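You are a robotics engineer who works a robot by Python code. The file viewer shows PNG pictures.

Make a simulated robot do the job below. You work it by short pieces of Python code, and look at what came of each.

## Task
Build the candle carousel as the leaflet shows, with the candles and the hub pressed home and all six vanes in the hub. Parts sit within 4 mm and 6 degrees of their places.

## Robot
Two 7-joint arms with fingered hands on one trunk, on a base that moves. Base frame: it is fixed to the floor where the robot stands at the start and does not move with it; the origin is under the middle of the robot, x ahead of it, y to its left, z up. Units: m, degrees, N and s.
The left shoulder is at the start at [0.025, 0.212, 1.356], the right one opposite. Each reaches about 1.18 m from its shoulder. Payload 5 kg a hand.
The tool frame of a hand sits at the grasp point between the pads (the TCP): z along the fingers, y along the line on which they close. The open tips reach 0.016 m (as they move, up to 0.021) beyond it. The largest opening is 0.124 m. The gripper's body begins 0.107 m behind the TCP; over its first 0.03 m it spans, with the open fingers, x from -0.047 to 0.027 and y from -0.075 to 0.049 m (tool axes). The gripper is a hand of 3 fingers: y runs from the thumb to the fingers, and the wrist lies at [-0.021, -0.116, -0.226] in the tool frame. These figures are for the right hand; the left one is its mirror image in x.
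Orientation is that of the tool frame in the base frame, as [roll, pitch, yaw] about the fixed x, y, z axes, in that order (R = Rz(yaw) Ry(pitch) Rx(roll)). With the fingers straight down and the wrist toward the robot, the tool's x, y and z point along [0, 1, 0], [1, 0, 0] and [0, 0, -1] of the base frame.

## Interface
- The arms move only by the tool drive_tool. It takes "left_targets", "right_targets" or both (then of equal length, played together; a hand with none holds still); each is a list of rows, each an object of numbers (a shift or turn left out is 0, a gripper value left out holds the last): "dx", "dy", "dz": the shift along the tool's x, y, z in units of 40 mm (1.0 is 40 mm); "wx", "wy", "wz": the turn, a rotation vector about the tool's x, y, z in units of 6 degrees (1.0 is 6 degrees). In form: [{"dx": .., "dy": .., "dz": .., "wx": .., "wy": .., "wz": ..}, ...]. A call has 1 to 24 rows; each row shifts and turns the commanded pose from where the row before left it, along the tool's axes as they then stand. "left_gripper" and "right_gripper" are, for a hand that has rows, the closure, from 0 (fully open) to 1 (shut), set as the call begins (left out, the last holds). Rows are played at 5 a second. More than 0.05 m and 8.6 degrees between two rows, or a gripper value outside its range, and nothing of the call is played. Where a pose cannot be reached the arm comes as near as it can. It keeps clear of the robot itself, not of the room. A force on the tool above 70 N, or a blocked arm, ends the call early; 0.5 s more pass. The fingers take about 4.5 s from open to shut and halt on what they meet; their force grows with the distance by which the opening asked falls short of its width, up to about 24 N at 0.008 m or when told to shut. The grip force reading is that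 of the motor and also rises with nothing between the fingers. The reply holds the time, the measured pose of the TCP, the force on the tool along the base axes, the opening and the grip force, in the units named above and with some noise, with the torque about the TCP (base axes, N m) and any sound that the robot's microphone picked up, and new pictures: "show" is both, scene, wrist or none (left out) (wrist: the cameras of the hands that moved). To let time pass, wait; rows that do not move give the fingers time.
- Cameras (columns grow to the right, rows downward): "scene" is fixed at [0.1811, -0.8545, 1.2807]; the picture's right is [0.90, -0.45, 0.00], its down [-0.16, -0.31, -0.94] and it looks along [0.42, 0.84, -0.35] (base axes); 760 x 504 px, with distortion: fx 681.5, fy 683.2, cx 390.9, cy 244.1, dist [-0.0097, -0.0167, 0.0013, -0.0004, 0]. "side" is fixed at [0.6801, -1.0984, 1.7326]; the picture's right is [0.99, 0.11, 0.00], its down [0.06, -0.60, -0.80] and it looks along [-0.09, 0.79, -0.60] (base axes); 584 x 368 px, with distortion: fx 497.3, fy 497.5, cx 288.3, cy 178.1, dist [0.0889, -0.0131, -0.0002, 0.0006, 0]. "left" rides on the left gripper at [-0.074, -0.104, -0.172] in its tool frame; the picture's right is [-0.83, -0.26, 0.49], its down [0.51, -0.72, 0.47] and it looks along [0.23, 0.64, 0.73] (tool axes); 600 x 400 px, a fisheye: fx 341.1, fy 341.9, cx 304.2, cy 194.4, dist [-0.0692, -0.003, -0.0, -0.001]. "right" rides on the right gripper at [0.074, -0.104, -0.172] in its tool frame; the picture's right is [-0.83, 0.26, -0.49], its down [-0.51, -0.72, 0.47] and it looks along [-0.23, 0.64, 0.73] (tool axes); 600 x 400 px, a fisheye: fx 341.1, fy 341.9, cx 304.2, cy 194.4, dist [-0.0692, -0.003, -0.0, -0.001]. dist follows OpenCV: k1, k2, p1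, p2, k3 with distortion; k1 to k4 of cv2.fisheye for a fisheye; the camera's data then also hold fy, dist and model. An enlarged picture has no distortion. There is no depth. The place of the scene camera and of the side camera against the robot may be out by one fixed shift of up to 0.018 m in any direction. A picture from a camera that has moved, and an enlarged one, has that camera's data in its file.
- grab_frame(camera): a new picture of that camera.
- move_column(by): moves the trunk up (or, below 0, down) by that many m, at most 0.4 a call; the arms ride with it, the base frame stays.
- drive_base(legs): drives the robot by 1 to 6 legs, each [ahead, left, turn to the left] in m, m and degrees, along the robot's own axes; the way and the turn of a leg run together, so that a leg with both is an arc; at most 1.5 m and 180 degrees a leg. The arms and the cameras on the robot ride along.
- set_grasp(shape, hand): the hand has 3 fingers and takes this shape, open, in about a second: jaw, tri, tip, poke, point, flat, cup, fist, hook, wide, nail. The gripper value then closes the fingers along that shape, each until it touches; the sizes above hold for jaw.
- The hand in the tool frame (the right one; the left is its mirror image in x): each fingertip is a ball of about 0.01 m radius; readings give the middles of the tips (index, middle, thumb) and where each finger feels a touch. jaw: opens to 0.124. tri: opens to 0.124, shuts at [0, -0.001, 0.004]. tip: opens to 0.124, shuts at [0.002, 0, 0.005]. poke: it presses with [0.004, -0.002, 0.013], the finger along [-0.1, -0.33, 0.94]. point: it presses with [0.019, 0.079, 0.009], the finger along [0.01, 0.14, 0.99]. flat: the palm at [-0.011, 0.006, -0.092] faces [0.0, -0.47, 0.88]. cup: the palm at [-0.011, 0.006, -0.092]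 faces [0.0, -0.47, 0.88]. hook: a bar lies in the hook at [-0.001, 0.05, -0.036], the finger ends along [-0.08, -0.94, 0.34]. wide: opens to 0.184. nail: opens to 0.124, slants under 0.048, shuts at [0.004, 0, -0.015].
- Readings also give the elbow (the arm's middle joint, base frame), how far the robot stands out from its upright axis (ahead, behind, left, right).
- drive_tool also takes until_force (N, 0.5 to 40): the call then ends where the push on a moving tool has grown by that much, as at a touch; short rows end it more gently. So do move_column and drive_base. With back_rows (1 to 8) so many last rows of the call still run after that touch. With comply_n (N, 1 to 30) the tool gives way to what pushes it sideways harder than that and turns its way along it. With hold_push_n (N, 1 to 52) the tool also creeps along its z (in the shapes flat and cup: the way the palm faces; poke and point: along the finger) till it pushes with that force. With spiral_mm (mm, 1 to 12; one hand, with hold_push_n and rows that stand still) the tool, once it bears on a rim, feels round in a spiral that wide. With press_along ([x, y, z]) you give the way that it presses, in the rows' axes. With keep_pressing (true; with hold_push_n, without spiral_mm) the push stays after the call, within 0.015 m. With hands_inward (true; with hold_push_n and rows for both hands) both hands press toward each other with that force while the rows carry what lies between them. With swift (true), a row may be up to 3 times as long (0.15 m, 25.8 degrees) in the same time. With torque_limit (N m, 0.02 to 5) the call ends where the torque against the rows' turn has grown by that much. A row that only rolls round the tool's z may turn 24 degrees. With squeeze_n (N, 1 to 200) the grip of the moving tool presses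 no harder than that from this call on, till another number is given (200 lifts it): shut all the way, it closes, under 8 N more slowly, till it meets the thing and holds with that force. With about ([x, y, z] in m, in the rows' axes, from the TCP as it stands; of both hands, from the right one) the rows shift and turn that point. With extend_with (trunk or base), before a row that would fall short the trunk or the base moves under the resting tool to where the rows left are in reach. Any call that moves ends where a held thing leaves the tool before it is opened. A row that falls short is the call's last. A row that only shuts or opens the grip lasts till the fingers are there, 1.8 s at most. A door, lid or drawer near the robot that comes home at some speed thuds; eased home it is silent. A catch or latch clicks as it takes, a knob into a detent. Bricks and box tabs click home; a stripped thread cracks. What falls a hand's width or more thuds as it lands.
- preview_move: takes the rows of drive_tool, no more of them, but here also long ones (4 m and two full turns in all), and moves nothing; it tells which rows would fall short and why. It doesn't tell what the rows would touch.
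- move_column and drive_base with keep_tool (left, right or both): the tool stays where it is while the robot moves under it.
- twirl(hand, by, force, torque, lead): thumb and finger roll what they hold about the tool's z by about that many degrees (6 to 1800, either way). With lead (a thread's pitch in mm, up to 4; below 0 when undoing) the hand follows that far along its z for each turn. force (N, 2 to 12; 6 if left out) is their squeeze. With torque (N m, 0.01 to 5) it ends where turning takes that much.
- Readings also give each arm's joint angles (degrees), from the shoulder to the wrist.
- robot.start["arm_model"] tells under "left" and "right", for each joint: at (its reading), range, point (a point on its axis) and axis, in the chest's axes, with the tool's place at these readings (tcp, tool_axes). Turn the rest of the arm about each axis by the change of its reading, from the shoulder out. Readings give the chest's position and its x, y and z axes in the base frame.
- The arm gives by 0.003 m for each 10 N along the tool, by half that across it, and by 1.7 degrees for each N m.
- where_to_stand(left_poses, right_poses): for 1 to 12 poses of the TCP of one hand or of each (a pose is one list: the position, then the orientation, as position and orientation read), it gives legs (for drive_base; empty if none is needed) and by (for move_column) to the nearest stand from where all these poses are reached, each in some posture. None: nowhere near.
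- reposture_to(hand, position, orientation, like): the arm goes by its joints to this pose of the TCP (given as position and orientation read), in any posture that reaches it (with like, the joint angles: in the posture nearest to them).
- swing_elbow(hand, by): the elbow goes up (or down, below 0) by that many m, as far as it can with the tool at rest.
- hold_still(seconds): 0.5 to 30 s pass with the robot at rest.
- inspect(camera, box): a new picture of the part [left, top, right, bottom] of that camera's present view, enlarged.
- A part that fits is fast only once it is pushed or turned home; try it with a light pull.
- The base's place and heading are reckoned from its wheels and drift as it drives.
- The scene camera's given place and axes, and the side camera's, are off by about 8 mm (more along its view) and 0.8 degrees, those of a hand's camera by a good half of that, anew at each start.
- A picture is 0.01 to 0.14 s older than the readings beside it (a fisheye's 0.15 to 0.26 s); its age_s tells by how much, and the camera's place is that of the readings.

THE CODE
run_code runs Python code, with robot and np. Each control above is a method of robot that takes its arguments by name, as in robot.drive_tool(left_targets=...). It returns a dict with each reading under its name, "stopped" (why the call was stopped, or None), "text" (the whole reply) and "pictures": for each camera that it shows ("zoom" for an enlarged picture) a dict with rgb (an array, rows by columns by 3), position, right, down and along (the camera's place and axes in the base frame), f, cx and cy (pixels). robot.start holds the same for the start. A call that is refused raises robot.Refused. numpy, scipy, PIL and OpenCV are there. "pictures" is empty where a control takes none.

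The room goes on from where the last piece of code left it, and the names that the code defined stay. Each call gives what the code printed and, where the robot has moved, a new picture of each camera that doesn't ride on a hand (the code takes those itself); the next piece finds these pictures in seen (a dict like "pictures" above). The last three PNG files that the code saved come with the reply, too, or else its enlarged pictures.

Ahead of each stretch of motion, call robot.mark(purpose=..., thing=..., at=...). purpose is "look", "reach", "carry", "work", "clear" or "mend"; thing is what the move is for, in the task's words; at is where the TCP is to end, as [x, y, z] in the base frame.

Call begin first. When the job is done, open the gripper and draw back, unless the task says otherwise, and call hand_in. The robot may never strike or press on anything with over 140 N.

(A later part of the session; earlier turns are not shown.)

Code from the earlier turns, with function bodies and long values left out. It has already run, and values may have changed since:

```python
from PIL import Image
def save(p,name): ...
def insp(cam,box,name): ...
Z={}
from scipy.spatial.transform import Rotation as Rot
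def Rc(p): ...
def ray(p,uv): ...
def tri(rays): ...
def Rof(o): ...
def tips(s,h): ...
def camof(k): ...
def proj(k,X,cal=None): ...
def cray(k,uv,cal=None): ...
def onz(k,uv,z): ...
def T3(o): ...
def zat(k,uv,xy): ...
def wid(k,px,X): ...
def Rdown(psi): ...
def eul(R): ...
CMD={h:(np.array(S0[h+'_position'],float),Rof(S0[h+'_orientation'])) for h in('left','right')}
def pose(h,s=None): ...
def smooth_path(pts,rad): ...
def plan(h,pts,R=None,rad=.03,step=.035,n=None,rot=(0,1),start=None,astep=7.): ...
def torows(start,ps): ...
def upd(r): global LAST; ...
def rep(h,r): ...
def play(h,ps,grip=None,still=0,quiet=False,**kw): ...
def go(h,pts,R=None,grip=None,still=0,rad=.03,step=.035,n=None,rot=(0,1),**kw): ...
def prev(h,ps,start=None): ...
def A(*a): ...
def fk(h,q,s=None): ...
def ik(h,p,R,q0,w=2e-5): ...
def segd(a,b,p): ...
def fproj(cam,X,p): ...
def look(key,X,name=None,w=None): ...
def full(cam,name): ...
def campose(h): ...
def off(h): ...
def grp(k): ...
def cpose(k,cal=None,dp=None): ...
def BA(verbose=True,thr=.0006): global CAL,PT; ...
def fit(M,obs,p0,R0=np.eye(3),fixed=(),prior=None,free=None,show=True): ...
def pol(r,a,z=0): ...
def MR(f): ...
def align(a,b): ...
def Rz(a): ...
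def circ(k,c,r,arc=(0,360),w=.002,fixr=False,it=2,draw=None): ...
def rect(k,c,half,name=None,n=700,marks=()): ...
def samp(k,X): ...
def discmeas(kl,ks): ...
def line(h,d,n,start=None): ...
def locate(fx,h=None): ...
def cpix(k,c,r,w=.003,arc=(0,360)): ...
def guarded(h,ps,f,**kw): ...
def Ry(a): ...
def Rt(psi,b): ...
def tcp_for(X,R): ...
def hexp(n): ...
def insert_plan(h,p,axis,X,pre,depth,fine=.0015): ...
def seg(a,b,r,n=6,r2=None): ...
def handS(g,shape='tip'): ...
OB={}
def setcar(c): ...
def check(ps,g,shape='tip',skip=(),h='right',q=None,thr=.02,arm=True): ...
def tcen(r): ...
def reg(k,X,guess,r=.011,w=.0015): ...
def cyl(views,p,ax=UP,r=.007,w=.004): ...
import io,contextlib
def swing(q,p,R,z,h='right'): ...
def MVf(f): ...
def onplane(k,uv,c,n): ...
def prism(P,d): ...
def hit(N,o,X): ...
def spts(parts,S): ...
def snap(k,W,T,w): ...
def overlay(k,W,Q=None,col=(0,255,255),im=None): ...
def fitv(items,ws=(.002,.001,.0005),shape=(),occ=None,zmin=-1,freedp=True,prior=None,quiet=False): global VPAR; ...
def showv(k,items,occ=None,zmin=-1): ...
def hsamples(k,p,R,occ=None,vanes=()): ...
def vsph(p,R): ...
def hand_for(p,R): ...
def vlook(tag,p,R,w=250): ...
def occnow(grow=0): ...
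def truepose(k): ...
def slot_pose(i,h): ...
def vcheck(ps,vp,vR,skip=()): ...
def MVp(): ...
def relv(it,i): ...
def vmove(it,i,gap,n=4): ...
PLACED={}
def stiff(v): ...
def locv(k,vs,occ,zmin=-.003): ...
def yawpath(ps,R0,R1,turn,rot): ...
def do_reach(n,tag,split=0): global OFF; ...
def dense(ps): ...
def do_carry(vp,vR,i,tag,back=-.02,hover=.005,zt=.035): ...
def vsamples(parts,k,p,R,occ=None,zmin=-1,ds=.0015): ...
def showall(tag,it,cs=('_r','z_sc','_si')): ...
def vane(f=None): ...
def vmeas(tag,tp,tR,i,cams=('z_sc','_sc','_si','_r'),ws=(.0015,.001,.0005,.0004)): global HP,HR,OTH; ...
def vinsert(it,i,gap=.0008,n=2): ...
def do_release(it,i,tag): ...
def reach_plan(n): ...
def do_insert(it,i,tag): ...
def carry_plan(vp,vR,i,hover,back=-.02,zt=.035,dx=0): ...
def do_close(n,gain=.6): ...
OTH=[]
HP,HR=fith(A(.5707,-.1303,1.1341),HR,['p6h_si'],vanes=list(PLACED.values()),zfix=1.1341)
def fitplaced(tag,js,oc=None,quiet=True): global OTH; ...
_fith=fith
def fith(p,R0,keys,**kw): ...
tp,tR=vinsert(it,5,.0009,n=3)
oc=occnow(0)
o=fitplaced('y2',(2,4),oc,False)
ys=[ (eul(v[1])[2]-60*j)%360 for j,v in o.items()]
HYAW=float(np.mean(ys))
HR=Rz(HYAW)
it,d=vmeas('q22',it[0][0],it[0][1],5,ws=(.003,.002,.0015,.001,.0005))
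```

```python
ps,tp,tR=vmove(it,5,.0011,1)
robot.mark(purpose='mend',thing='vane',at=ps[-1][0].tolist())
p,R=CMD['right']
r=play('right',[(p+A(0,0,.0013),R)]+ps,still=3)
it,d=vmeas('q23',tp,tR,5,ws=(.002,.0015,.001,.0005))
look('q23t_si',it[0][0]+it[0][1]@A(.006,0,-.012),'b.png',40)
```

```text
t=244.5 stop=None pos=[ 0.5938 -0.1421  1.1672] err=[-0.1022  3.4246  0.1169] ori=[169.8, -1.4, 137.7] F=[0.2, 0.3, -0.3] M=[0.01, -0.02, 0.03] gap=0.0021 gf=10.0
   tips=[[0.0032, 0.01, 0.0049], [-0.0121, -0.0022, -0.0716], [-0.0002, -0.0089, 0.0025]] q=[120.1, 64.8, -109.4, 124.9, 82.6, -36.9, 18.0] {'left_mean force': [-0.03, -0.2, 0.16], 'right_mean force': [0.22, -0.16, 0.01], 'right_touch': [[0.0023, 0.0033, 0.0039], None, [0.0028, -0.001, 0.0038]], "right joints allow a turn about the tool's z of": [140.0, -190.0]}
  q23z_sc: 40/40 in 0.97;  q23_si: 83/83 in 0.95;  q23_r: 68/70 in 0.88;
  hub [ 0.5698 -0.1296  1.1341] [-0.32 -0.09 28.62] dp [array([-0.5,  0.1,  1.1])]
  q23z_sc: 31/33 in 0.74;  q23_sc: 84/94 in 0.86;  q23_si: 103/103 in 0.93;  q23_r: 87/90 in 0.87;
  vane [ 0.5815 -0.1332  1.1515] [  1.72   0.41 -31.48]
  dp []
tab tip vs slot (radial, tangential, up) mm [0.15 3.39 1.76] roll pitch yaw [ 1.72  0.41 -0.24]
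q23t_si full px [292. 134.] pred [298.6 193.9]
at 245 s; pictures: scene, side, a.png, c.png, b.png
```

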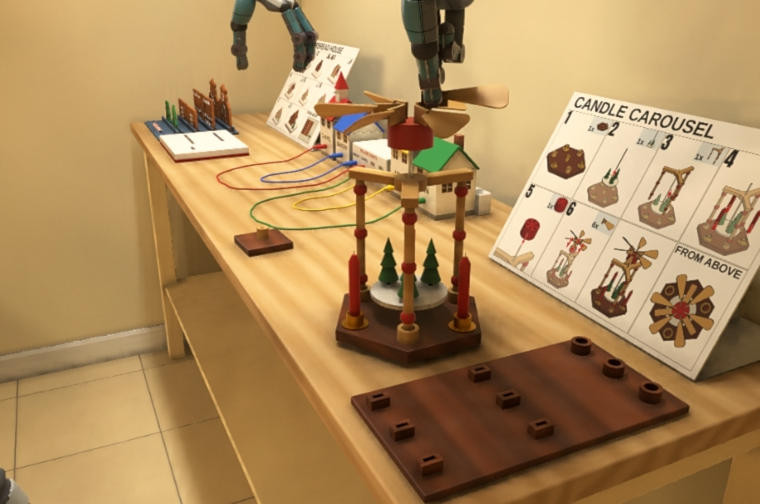

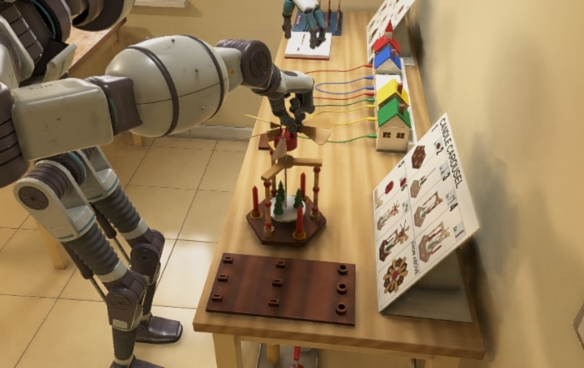

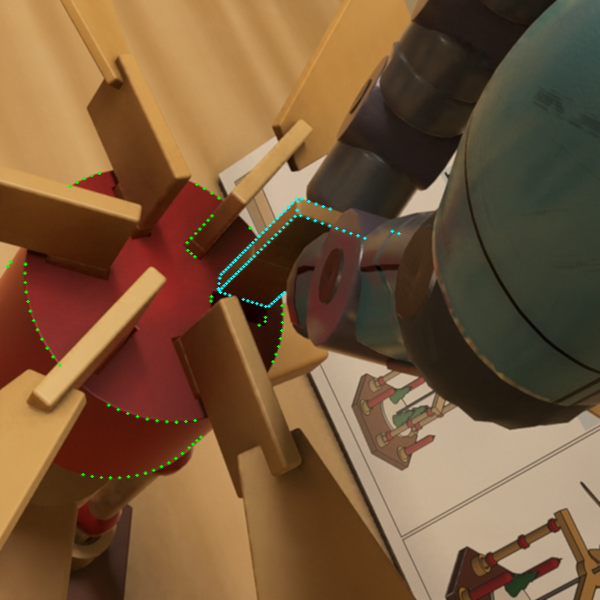

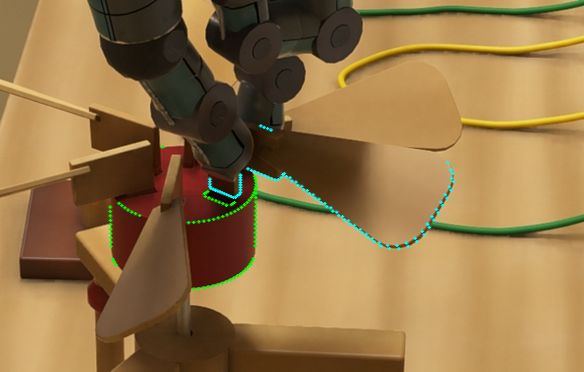

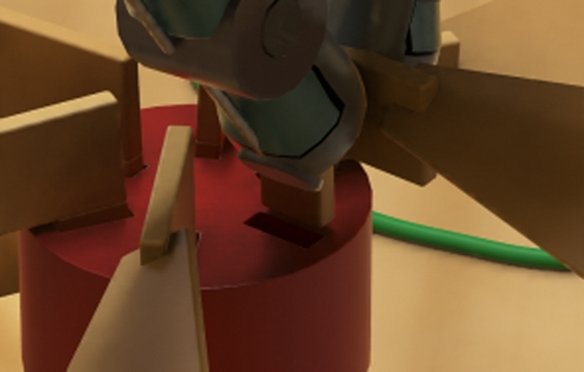

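```python
ps,tp,tR=vmove(it,5,.0013,2)
t=slot_pose(5,0)[1][:,1]*.0005
ps=[(p+t*(k+1)/len(ps),R) for k,(p,R) in enumerate(ps)]
r=play('right',ps,still=3)
it,d=vmeas('q24',tp,tR,5,ws=(.003,.002,.0015,.001,.0005))
look('q24t_si',it[0][0]+it[0][1]@A(.006,0,-.012),'b.png',40)
```

```text
t=245.6 stop=None pos=[ 0.5927 -0.1444  1.1669] err=[0.0904 2.5666 0.0771] ori=[171.7, -0.5, 137.6] F=[1.2, 0.9, -0.5] M=[0.03, 0.01, 0.01] gap=0.0018 gf=9.8
   tips=[[0.0032, 0.01, 0.0049], [-0.0121, -0.0022, -0.0716], [-0.0002, -0.0089, 0.0025]] q=[120.8, 64.0, -109.4, 124.8, 82.5, -39.2, 18.3] {'left_mean force': [0.11, -0.09, 0.04], 'right_mean force': [-0.18, -0.07, -0.29], 'right_touch': [[0.0019, 0.0032, 0.0038], None, [0.0017, -0.0012, 0.0043]], "right joints allow a turn about the tool's z of": [140.0, -190.0]}
  q24z_sc: 40/40 in 0.97;  q24_si: 74/74 in 0.88;  q24_r: 66/74 in 0.91;
  hub [ 0.5698 -0.1296  1.1341] [-0.31 -0.1  29.19] dp [array([-0.3,  0.3,  1.7])]
  q24z_sc: 31/31 in 0.74;  q24_sc: 82/91 in 0.90;  q24_si: 101/103 in 0.99;  q24_r: 80/86 in 0.96;
  vane [ 0.5807 -0.1349  1.1512] [  0.22   0.1  -32.77]
  dp []
tab tip vs slot (radial, tangential, up) mm [0.37 1.06 1.53] roll pitch yaw [ 0.22  0.1  -1.52]
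q24t_si full px [292. 135.] pred [304.8 194.6]
at 246 s; pictures: scene, side, a.png, c.png, b.png
```

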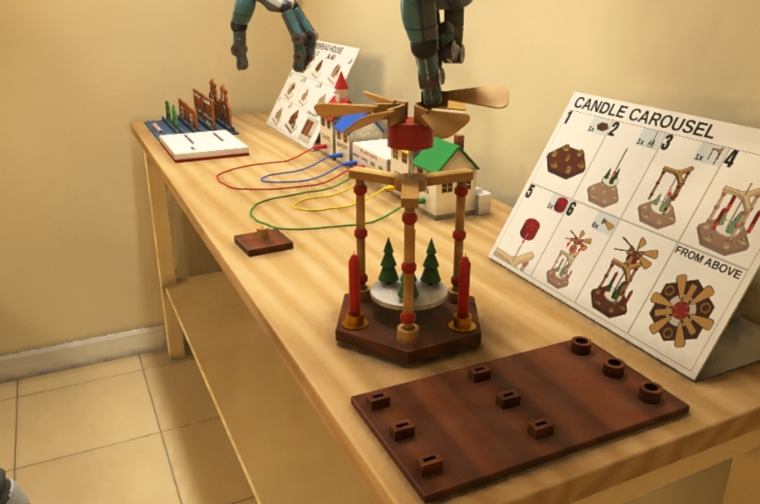

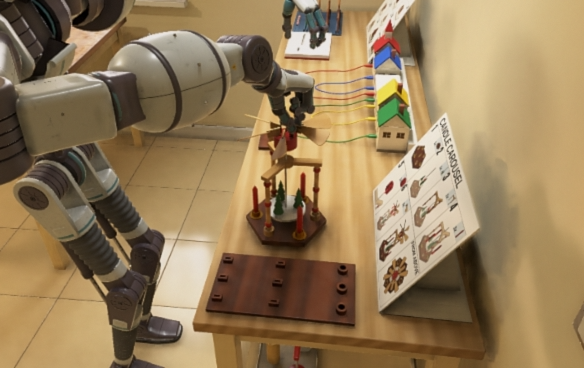

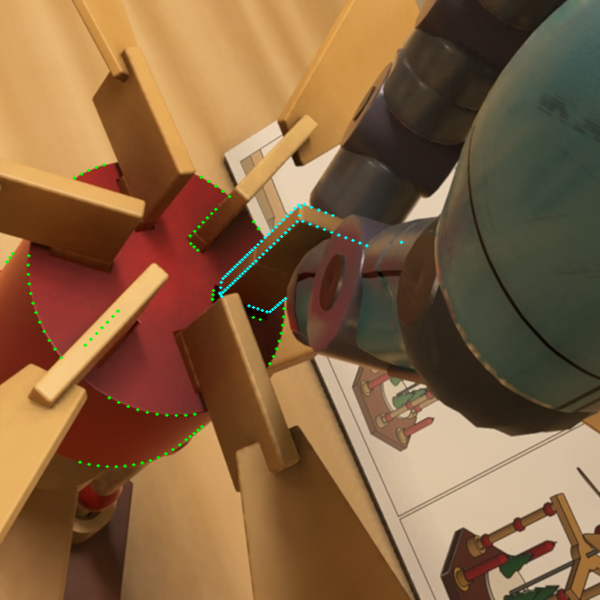

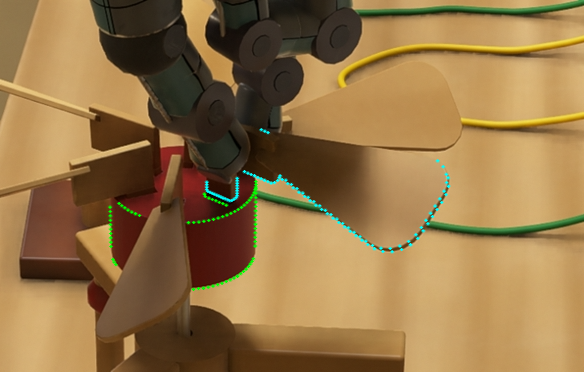

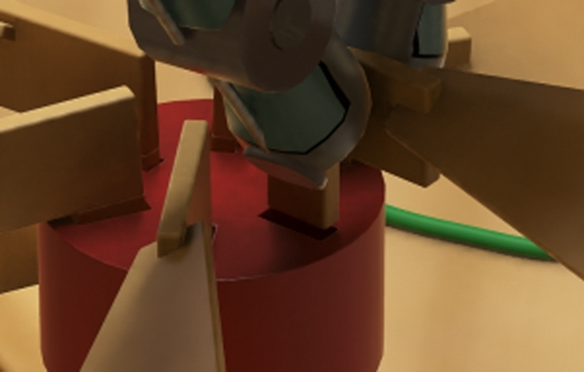

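```python
robot.mark(purpose='carry',thing='vane',at=(vmove(it,5,0,1)[0][-1][0]-A(0,0,.0138)).tolist())
tp,tR=vinsert(it,5,.0009,n=3)
it,d=vmeas('q25',tp,tR,5,ws=(.0025,.0015,.001,.0005))
```

```text
t=249.0 stop=stopped in row 14 (right hand): the force on the tool changed by as much as was asked; the commanded pose now lies on the row's line, as far along as the tool got pos=[ 0.5923 -0.1442  1.1528] err=[0.3032 3.1632 4.1689] ori=[171.7, -0.3, 139.4] F=[0.2, -0.2, 1.0] M=[0.0, -0.02, -0.02] gap=0.0017 gf=9.8
   tips=[[0.0032, 0.01, 0.0049], [-0.0121, -0.0022, -0.0716], [-0.0002, -0.0089, 0.0025]] q=[119.0, 64.0, -109.5, 124.3, 83.3, -37.9, 15.1] {'right_touch': [[0.0018, 0.0033, 0.0046], None, [0.0008, -0.0013, 0.0038]], "right joints allow a turn about the tool's z of": [140.0, -190.0], 'stopped in row 14 (right hand)': "the force on the tool changed by as much as was asked; the commanded pose now lies on the row's line, as far along as the tool got"}
travel z mm -14.1 cmd [ 0.592  -0.1474  1.1527]
  q25z_sc: 48/49 in 0.83;  q25_si: 58/58 in 0.95;  q25_r: 69/80 in 0.81;
  hub [ 0.5696 -0.1296  1.1341] [-0.3  -0.14 22.51] dp [array([ 1. , -0.8,  0.4])]
  q25_sc: 49/56 in 0.98;  q25_si: 94/101 in 0.98;  q25_r: 35/39 in 0.86;
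  vane [ 0.5799 -0.1353  1.1356] [  0.58  -0.28 -30.52]
  dp []
tab tip vs slot (radial, tangential, up) mm [  0.15   0.7  -14.03] roll pitch yaw [ 0.58 -0.28  0.72]
at 249 s; pictures: scene, side, a.png, b.png, c.png
```

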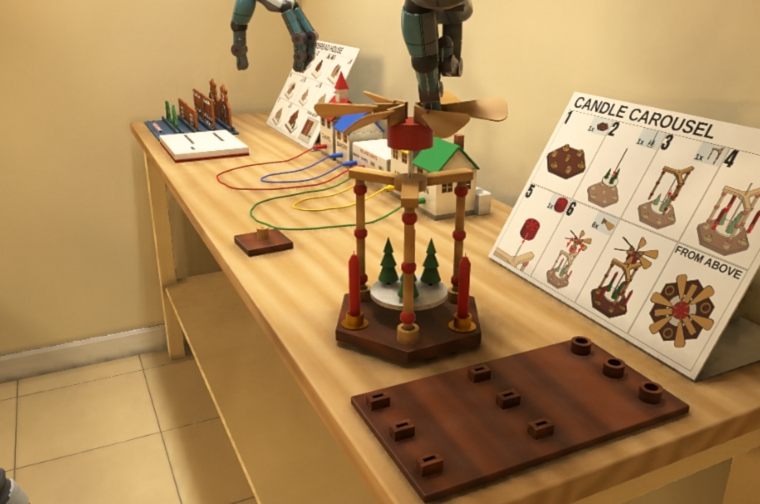

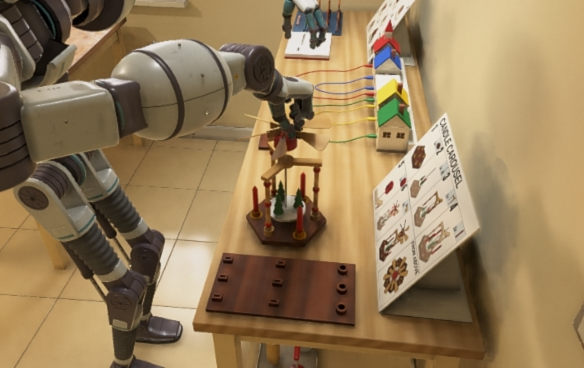

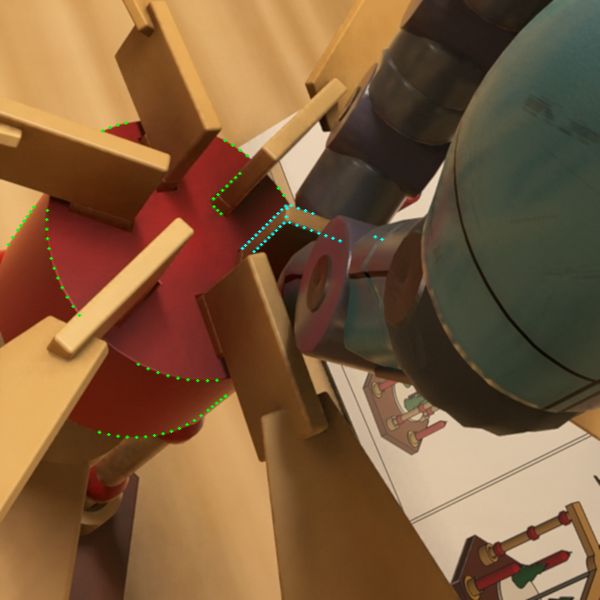

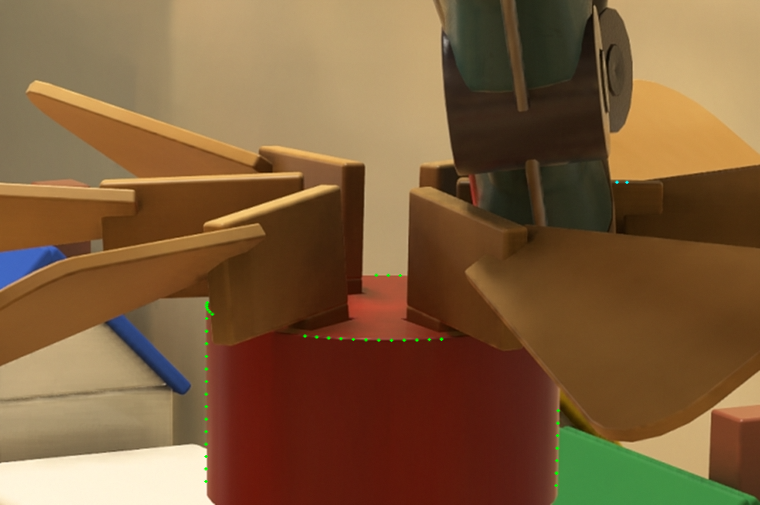

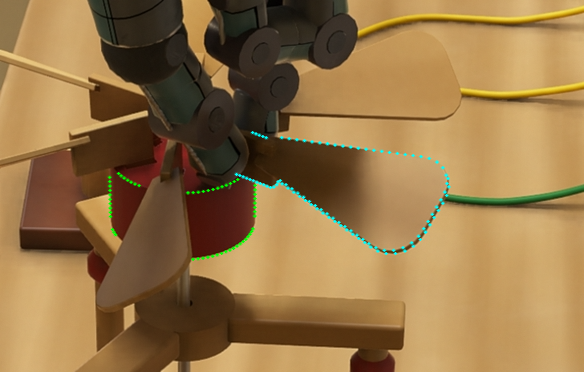

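```python
robot.mark(purpose='clear',thing='vane',at=(CMD['right'][0]+A(0,0,.05)).tolist())
r=play('right',[],grip=.93,still=3)
it,d=vmeas('q26',it[0][0],it[0][1]@Ry(2.7),5,ws=(.0025,.0015,.001,.0005))
PLACED[5]=it[0];OB['p5']=vsph(*it[0][:2])
p,R=CMD['right']
ps=plan('right',[p+A(0,0,.08),A(.50,-.42,1.27)],R,rad=[.03],n=14)
for q,_ in ps: print(q.round(4))
check(dense(ps),.012,thr=.03);rr=prev('right',ps)
```

```text
t=250.4 stop=None pos=[ 0.5922 -0.1441  1.1526] err=[ 0.2032  3.2632 -0.1229] ori=[171.7, -0.3, 139.4] F=[0.4, 0.4, 0.3] M=[-0.03, 0.04, 0.04] gap=0.0074 gf=0.0
   tips=[[0.0029, 0.0131, 0.0042], [-0.012, -0.0028, -0.0666], [-0.0013, -0.0141, 0.003]] q=[119.0, 64.0, -109.5, 124.3, 83.2, -37.9, 15.1] {'left_mean force': [-0.18, -0.05, -0.13], 'right_mean force': [0.22, 0.24, 0.5], "right joints allow a turn about the tool's z of": [140.0, -190.0]}
  q26z_sc: 47/48 in 0.96;  q26_si: 57/58 in 0.84;  q26_r: 73/73 in 0.95;
  hub [ 0.5687 -0.131   1.1341] [-0.16 -0.28 28.36] dp [array([ 0.8, -1. ,  0.5])]
  q26z_sc: 3/3 in 1.00;  q26_sc: 53/57 in 0.98;  q26_si: 104/111 in 0.96;  q26_r: 45/45 in 0.87;
  vane [ 0.5795 -0.1369  1.1363] [  0.4    2.49 -31.47]
  dp []
tab tip vs slot (radial, tangential, up) mm [ -0.08   0.63 -13.59] roll pitch yaw [ 0.4   2.49 -0.23]
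[ 0.592  -0.1474  1.1582]
[ 0.592  -0.1474  1.1746]
[ 0.592  -0.1474  1.2019]
[ 0.588  -0.1592  1.2306]
[ 0.5779 -0.1891  1.2384]
[ 0.5675 -0.2199  1.2426]
[ 0.5571 -0.2506  1.2468]
[ 0.5468 -0.2814  1.2511]
[ 0.5364 -0.3122  1.2553]
[ 0.526  -0.343   1.2595]
[ 0.5156 -0.3738  1.2637]
[ 0.5069 -0.3995  1.2672]
[ 0.5017 -0.4149  1.2693]
[ 0.5  -0.42  1.27]
56 rows; q [ 131.   94. -101.  118.  115.  -67.  -25.] elbow [ 0.0295 -0.6916  1.3532] {('hub', 'hand'): (0.0048, 'thumb0', 0), ('p1', 'hand'): (0.0215, 'index0', 0), ('p0', 'hand'): (0.0025, 'index0', 0), ('p3', 'hand'): (0.0185, 'thumb0', 0), ('p4', 'hand'): (-0.0024, 'thumb0', 0), ('p5', 'hand'): (0.0016, 'index0', 0)}
every row is in reach
right fingertips at the last pose, as now bent (base frame): [[0.503, -0.406, 1.259], [0.498, -0.436, 1.328], [0.488, -0.429, 1.257]]
at 250 s; pictures: scene, side, a.png, b.png, c.png
```

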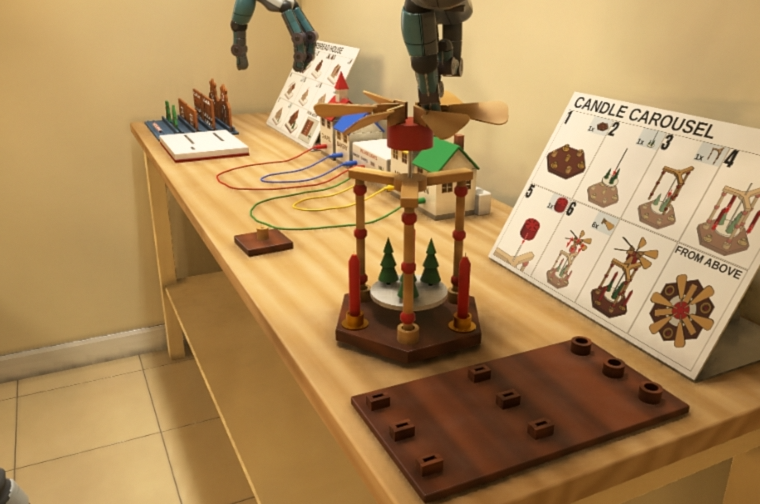

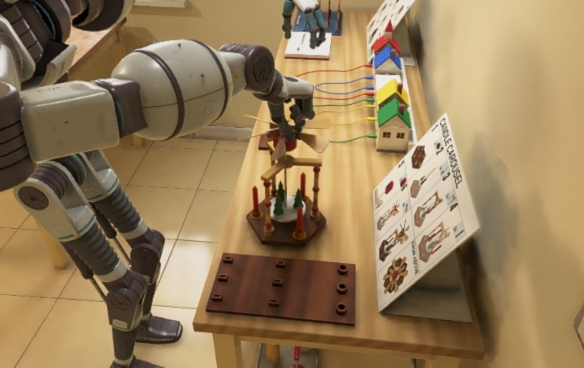

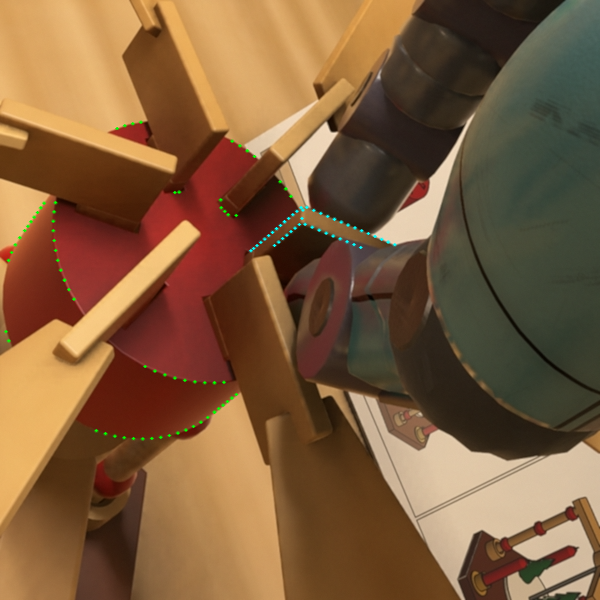

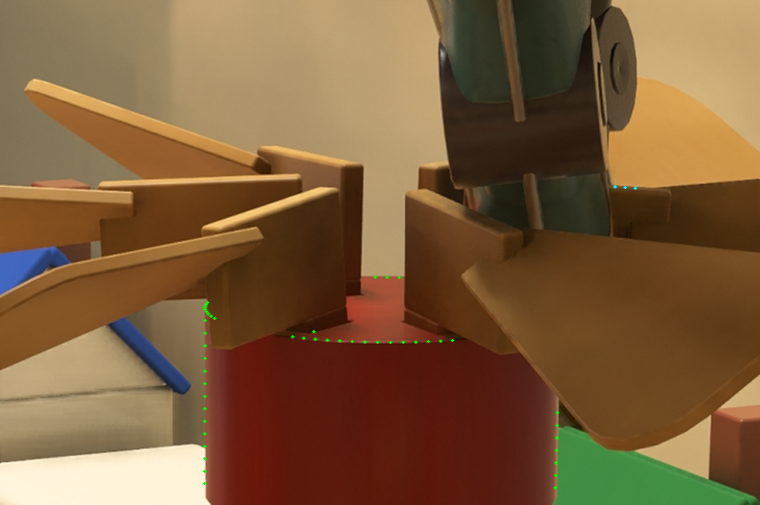

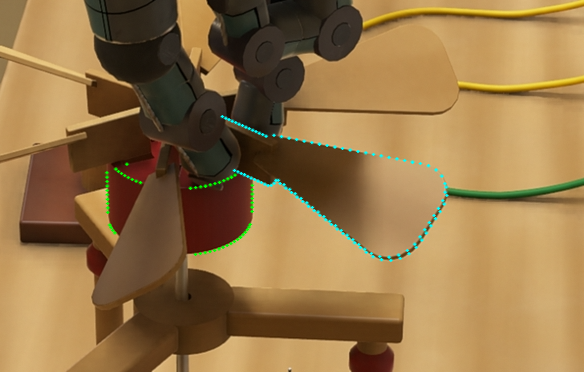

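```python
p,R=CMD['right'];sR=slot_pose(5,0)[1]
p1=(p+sR@A(.0008,.0008,.0015),R);c0=CMD['right'];CMD['right']=p1
try: ps=[p1]+plan('right',[p1[0]+A(0,0,.085),A(.42,-.36,1.27)],Rz(-20)@R,rad=[.03],n=14)
finally: CMD['right']=c0
ps=yawpath(ps,R,Rz(-20)@R,-20,(4/15,1))
check(dense(ps),.012,thr=.03);rr=prev('right',ps);assert 'every row' in rr['text']
for q,Q in ps[:6]: print(q.round(4),eul(Q).round(1))
robot.mark(purpose='clear',thing='vane',at=ps[-1][0].tolist())
r=play('right',ps[:5])
assert not r['stopped']
r=play('right',ps[5:],grip=0,still=6)
look('f1_sc',A(.57,-.13,1.13),'a.png',260);look('f1_si',A(.57,-.13,1.13),'b.png',130);look('f2_sc',A(.57,-.13,.98),'c.png',380)
```

```text
60 rows; q [136. 102. -99. 139.  97. -68.  11.] elbow [-0.0276 -0.6871  1.3174] {('hub', 'hand'): (0.0039, 'thumb0', 0), ('p1', 'hand'): (0.0215, 'index0', 0), ('p0', 'hand'): (0.0022, 'index0', 0), ('p3', 'hand'): (0.0185, 'thumb0', 0), ('p4', 'hand'): (-0.0024, 'thumb0', 0), ('p5', 'hand'): (0.0018, 'index0', 0)}
every row is in reach
right fingertips at the last pose, as now bent (base frame): [[0.427, -0.349, 1.259], [0.412, -0.376, 1.327], [0.405, -0.365, 1.257]]
[ 0.5931 -0.1471  1.1542] [173.5  -0.6 139.6]
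[ 0.5931 -0.1471  1.1595] [173.5  -0.6 139.6]
[ 0.5931 -0.1471  1.1755] [173.5  -0.6 139.6]
[ 0.5931 -0.1471  1.2021] [173.5  -0.6 139.2]
[ 0.5885 -0.1528  1.2324] [173.5  -0.6 137.8]
[ 0.5701 -0.1754  1.2433] [173.5  -0.6 136. ]
t=252.0 stop=None pos=[ 0.5872 -0.1509  1.2318] err=[-1.2696  1.8842 -0.5581] ori=[171.5, -0.5, 137.5] F=[0.1, -0.5, 0.1] M=[-0.01, 0.03, 0.03] gap=0.0105 gf=0.0
   tips=[[0.0026, 0.0141, 0.0049], [-0.0128, -0.0039, -0.0572], [-0.0003, -0.0144, 0.0038]] q=[124.9, 65.2, -105.6, 124.7, 90.2, -44.5, 15.4] {"right joints allow a turn about the tool's z of": [170.0, -190.0]}
t=255.3 stop=None pos=[ 0.4171 -0.3588  1.2613] err=[-2.9  1.2 -8.7] ori=[171.8, -0.9, 119.2] F=[0.0, -0.3, 0.6] M=[0.01, 0.03, 0.03] gap=0.1167 gf=0.1
   tips=[[-0.0001, 0.071, 0.0022], [-0.0128, -0.0039, -0.0572], [-0.0002, -0.072, 0.002]] q=[133.5, 104.1, -97.7, 140.2, 96.1, -65.1, 10.5] {'left_mean force': [0.06, 0.06, -0.23], 'right_mean force': [0.19, 0.0, 0.06], "right joints allow a turn about the tool's z of": [10.0, -200.0]}
f1_sc full px [411. 124.] pred [382.3 253.4]
f1_si full px [285. 136.] pred [294.1 189. ]
f2_sc full px [409. 243.] pred [379.7 253.9]
at 256 s; pictures: scene, side, a.png, b.png, c.png
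```

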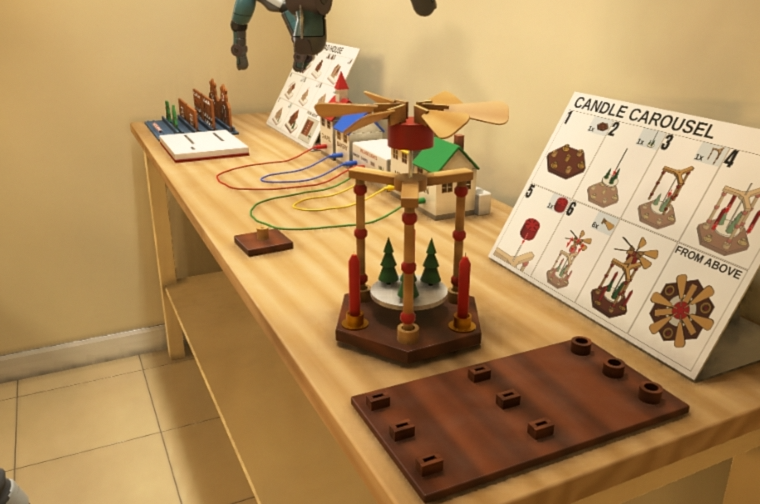

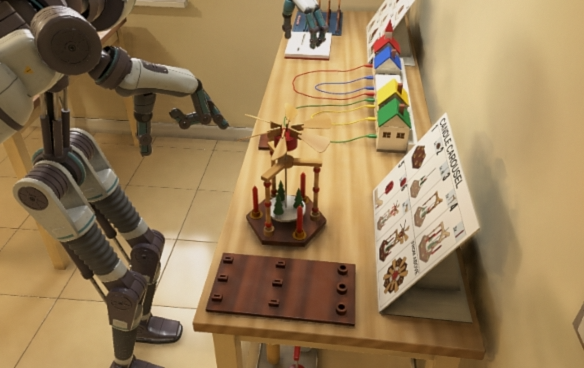

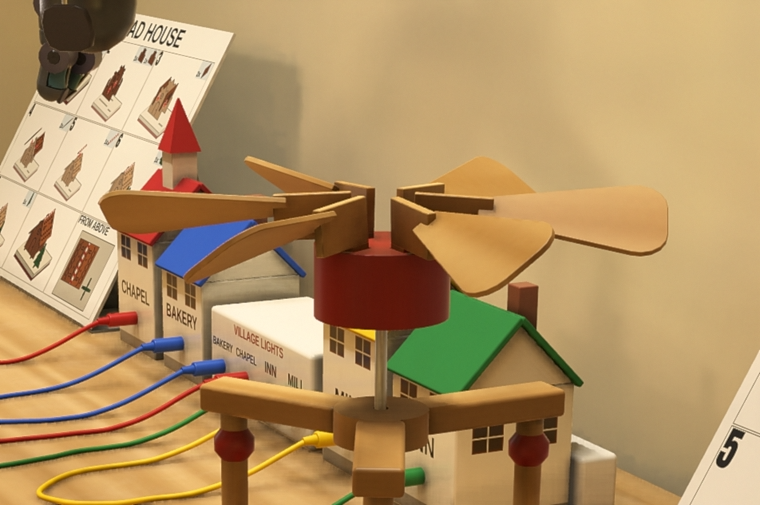

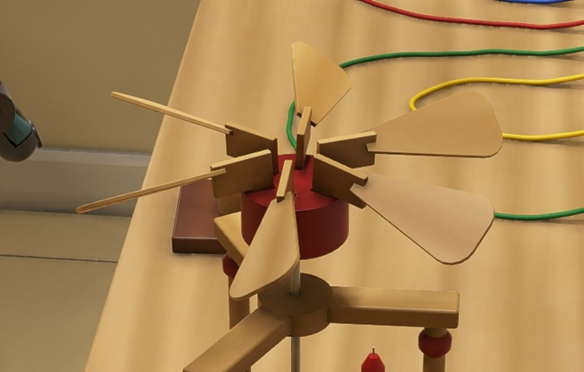

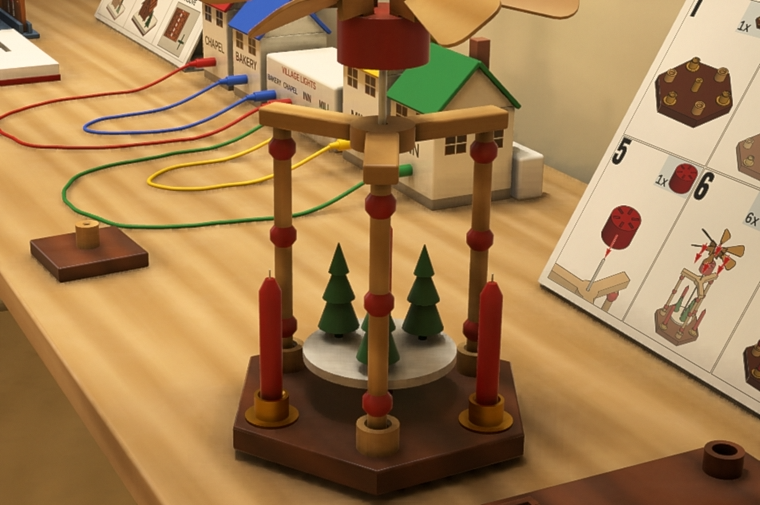

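```python
with contextlib.redirect_stdout(io.StringIO()):
    look('f3_sc',HP+A(0,0,-.005),None,100);look('f3_si',HP)
HP,HR=fith(HP,HR,['f3_sc','f3_si'],ws=(.003,.002,.001,.0005),vanes=list(PLACED.values()))
# start each fit from the nominal seated pose
for j in range(6):
    sp,sR=slot_pose(j,.0023);PLACED[j]=[sp,sR@Ry(3),[]]
o=fitplaced('f4',range(6),None,False)
ys=[(eul(v[1])[2]-60*j)%360 for j,v in o.items()];print(np.round(ys,1))
HYAW=float(np.median(ys));HR=Rz(HYAW)
for j,v in o.items():
    print(j,end=' ');relv([v],j);print('   total tilt',np.degrees(Rot.from_matrix(slot_pose(j,0)[1].T@v[1]).magnitude()).round(1))
def mont(cam):
    global OTH
    ims=[]
    for j,v in o.items():
        OTH=[w for k,w in o.items() if k!=j]
        ims.append(np.array(Image.fromarray(showv(f'f4{j}_{cam}',[v],None,-.001)).resize((600,390))))
    return np.vstack([np.hstack(ims[:2]),np.hstack(ims[2:4]),np.hstack(ims[4:])])
Image.fromarray(mont('sc')).save('a.png');Image.fromarray(mont('si')).save('b.png');save(Z['f3_sc'],'c.png')
```

```text
f3_sc: 79/79 in 0.80;  f3_si: 67/69 in 0.93;
  hub [ 0.5703 -0.1296  1.1345] [-0.13 -0.15 27.67] dp []
  f40_sc: 46/46 in 0.85;  f40_si: 97/108 in 0.98;
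  vane [ 0.5809 -0.1209  1.1348] [-0.29  2.65 27.89]
  dp []
  f41_sc: 68/68 in 0.84;  f41_si: 124/140 in 0.92;
  vane [ 0.5709 -0.1168  1.1354] [ 3.34  3.1  88.75]
  dp []
  f42_sc: 81/81 in 0.90;  f42_si: 104/121 in 0.96;
  vane [ 0.5601 -0.1227  1.1364] [  0.79   3.51 148.87]
  dp []
  f43_sc: 94/105 in 0.67;  f43_si: 138/142 in 0.93;
  vane [ 0.5604 -0.1363  1.1376] [   1.82    5.33 -154.66]
  dp []
  f44_sc: 95/97 in 0.83;  f44_si: 105/106 in 0.89;
  vane [ 0.5696 -0.1417  1.1366] [  3.23   2.84 -90.95]
  dp []
  f45_sc: 66/74 in 0.95;  f45_si: 113/130 in 0.94;
  vane [ 0.5811 -0.1354  1.1366] [  0.1    2.95 -31.39]
  dp []
[27.9 28.7 28.9 25.3 29.1 28.6]
0 tab tip vs slot (radial, tangential, up) mm [  1.07   2.37 -15.47] roll pitch yaw [-0.29  2.65 -0.79]
   total tilt 2.8
1 tab tip vs slot (radial, tangential, up) mm [  0.28   0.64 -14.97] roll pitch yaw [3.34 3.1  0.07]
   total tilt 4.6
2 tab tip vs slot (radial, tangential, up) mm [ -0.35  -0.35 -13.94] roll pitch yaw [0.79 3.51 0.2 ]
   total tilt 3.6
3 tab tip vs slot (radial, tangential, up) mm [ -1.25   1.36 -12.95] roll pitch yaw [ 1.82  5.33 -3.34]
   total tilt 6.6
4 tab tip vs slot (radial, tangential, up) mm [ -0.28   0.51 -13.73] roll pitch yaw [3.23 2.84 0.38]
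   total tilt 4.3
5 tab tip vs slot (radial, tangential, up) mm [ -0.23   0.73 -13.76] roll pitch yaw [ 0.1   2.95 -0.07]
   total tilt 3.0
at 259 s; pictures: a.png, b.png, c.png
```

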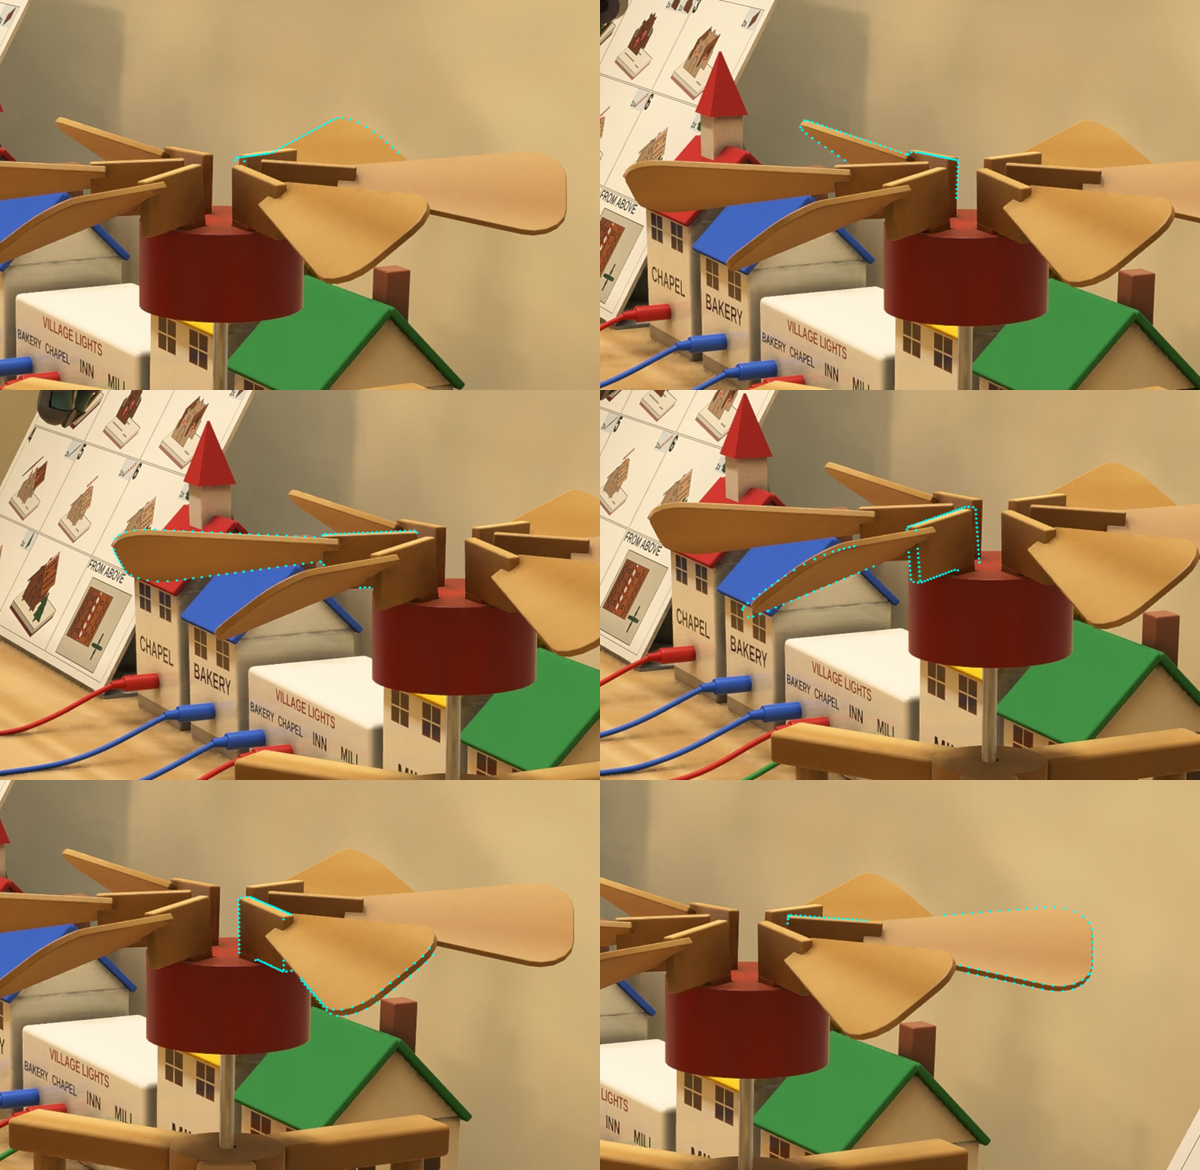

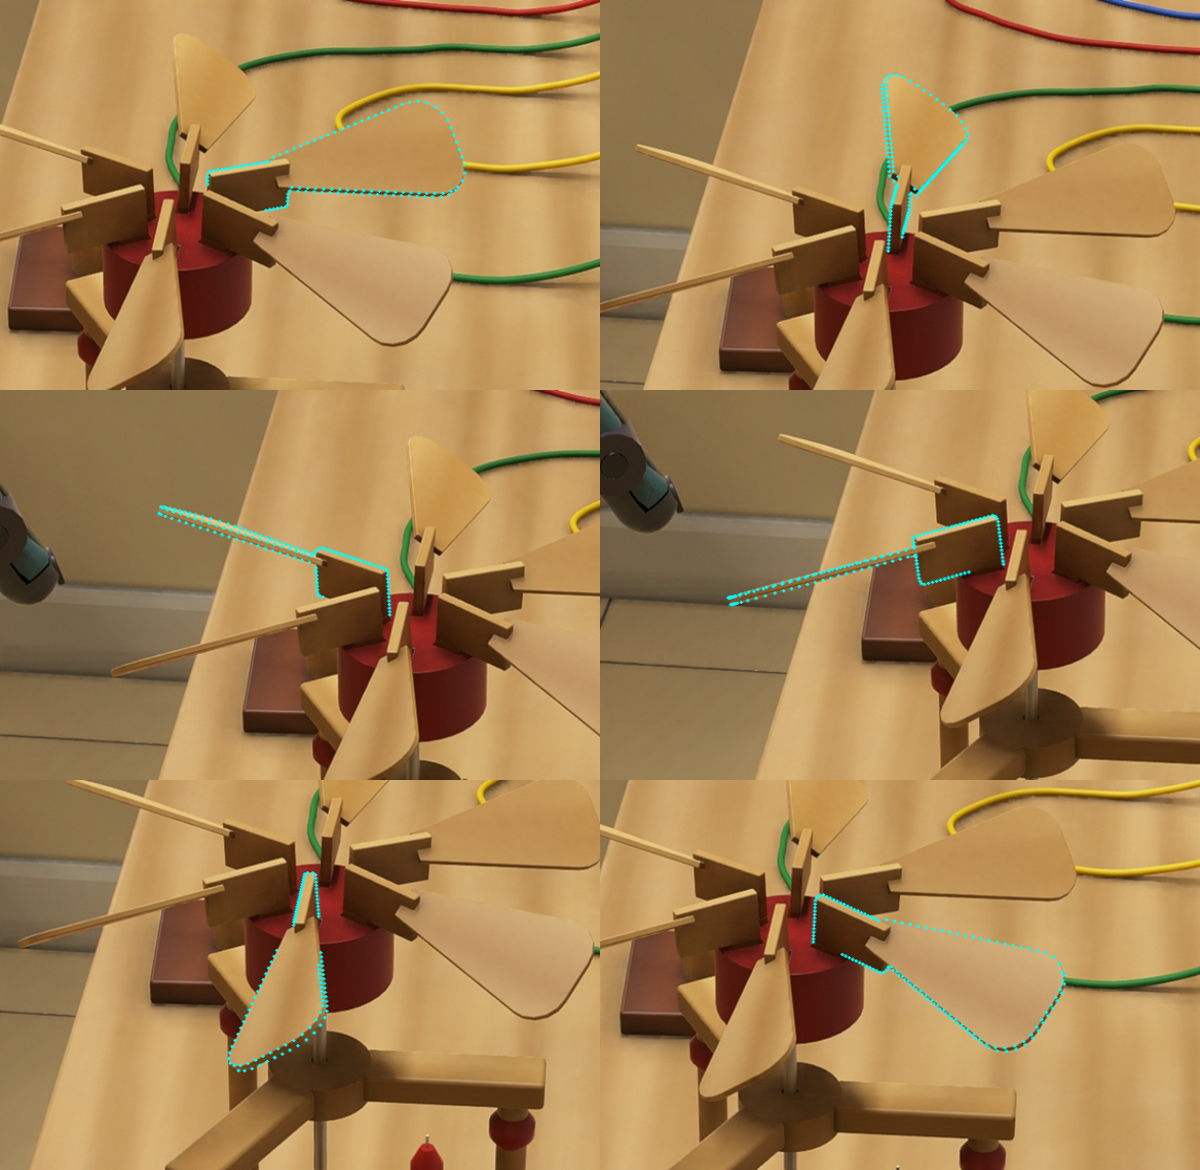

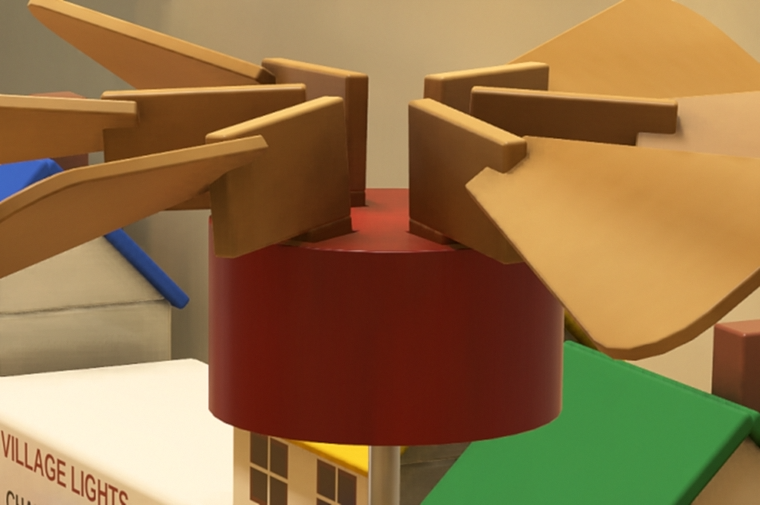

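```python
for j,v in o.items(): PLACED[j]=v
j=3;OTH=[w for k,w in o.items() if k!=j]
sp,sR=slot_pose(j,.0021)
res=[]
for roll in(-3,0,3):
  for yaw in (0,1.5):
    R0=sR@Rot.from_euler('xyz',[roll,3,yaw],degrees=True).as_matrix()
    u=fitv([[sp+sR@A(.0004,-np.radians(roll)*.009,0),R0,['f43_sc','f43_si','f3_sc']]],freedp=False,ws=(.0012,.0008,.0005,.0004),zmin=-.001)
    relv(u,j);res.append(u)
for c in('right','left'):
    r=robot.grab_frame(camera=c);Image.fromarray(r['pictures'][c]['rgb']).save(c+'.png')
```

```text
f43_sc: 83/99 in 0.60;  f43_si: 114/141 in 0.80;  f3_sc: 59/81 in 0.81;
  vane [ 0.5602 -0.1383  1.1364] [  -0.8     2.66 -151.8 ]
  dp []
tab tip vs slot (radial, tangential, up) mm [  0.63   2.51 -13.91] roll pitch yaw [-0.8   2.66 -0.48]
  f43_sc: 83/99 in 0.61;  f43_si: 114/141 in 0.78;  f3_sc: 60/82 in 0.82;
  vane [ 0.5602 -0.1382  1.1364] [  -0.92    2.61 -151.72]
  dp []
tab tip vs slot (radial, tangential, up) mm [  0.63   2.44 -13.91] roll pitch yaw [-0.92  2.61 -0.4 ]
  f43_sc: 93/100 in 0.91;  f43_si: 108/112 in 0.95;  f3_sc: 74/81 in 0.93;
  vane [ 0.5596 -0.1347  1.1366] [   3.2     3.25 -151.05]
  dp []
tab tip vs slot (radial, tangential, up) mm [ -0.68   0.25 -13.76] roll pitch yaw [3.2  3.25 0.27]
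  f43_sc: 93/102 in 0.78;  f43_si: 137/141 in 0.77;  f3_sc: 76/83 in 0.83;
  vane [ 0.5596 -0.1342  1.1367] [   1.11    4.19 -151.9 ]
  dp []
tab tip vs slot (radial, tangential, up) mm [ -1.23  -0.8  -13.73] roll pitch yaw [ 1.11  4.19 -0.58]
  f43_sc: 93/100 in 0.90;  f43_si: 108/112 in 0.94;  f3_sc: 74/81 in 0.95;
  vane [ 0.5596 -0.1347  1.1366] [   3.26    3.2  -150.94]
  dp []
tab tip vs slot (radial, tangential, up) mm [ -0.68   0.26 -13.76] roll pitch yaw [3.26 3.2  0.39]
  f43_sc: 93/100 in 0.92;  f43_si: 108/112 in 0.95;  f3_sc: 74/81 in 0.95;
  vane [ 0.5596 -0.1347  1.1366] [   3.19    3.27 -151.08]
  dp []
tab tip vs slot (radial, tangential, up) mm [ -0.7    0.24 -13.76] roll pitch yaw [3.19 3.27 0.24]
at 261 s; pictures: right.png, left.png
```

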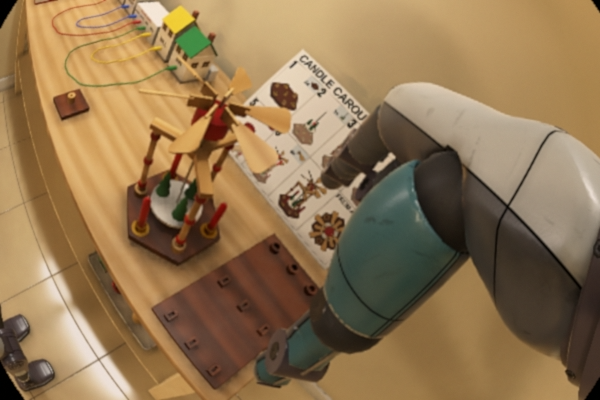

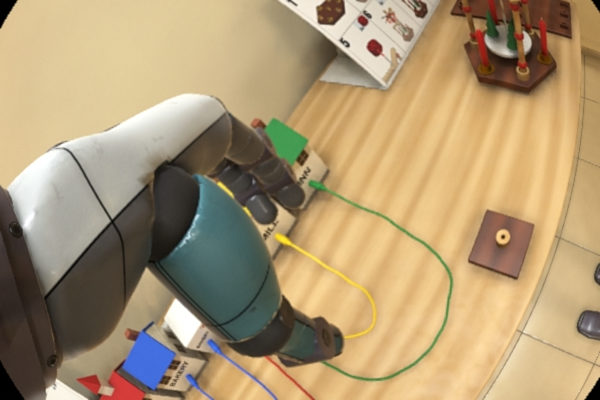

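```python
with contextlib.redirect_stdout(io.StringIO()):
    look('f5_sc',A(.57,-.13,.93),None,190);look('f5_si',A(.57,-.13,.95),None,130);look('f5_r',A(.57,-.13,1.03),None,230)
l=robot.inspect(camera='scene',box=[560,215,740,360])['pictures']['zoom']['rgb']
def rs(a,h=500): return np.array(Image.fromarray(a).resize((int(a.shape[1]*h/a.shape[0]),h)))
Image.fromarray(np.hstack([rs(Z['f5_sc']['rgb']),rs(Z['f5_si']['rgb'])])).save('a.png')
Image.fromarray(np.hstack([rs(Z['f5_r']['rgb'],600),rs(l,600)])).save('b.png')
Image.fromarray(showv('f43_sc',res[-1],None,-.001)).save('c.png')
```

```text
at 263 s; pictures: a.png, b.png, c.png
```

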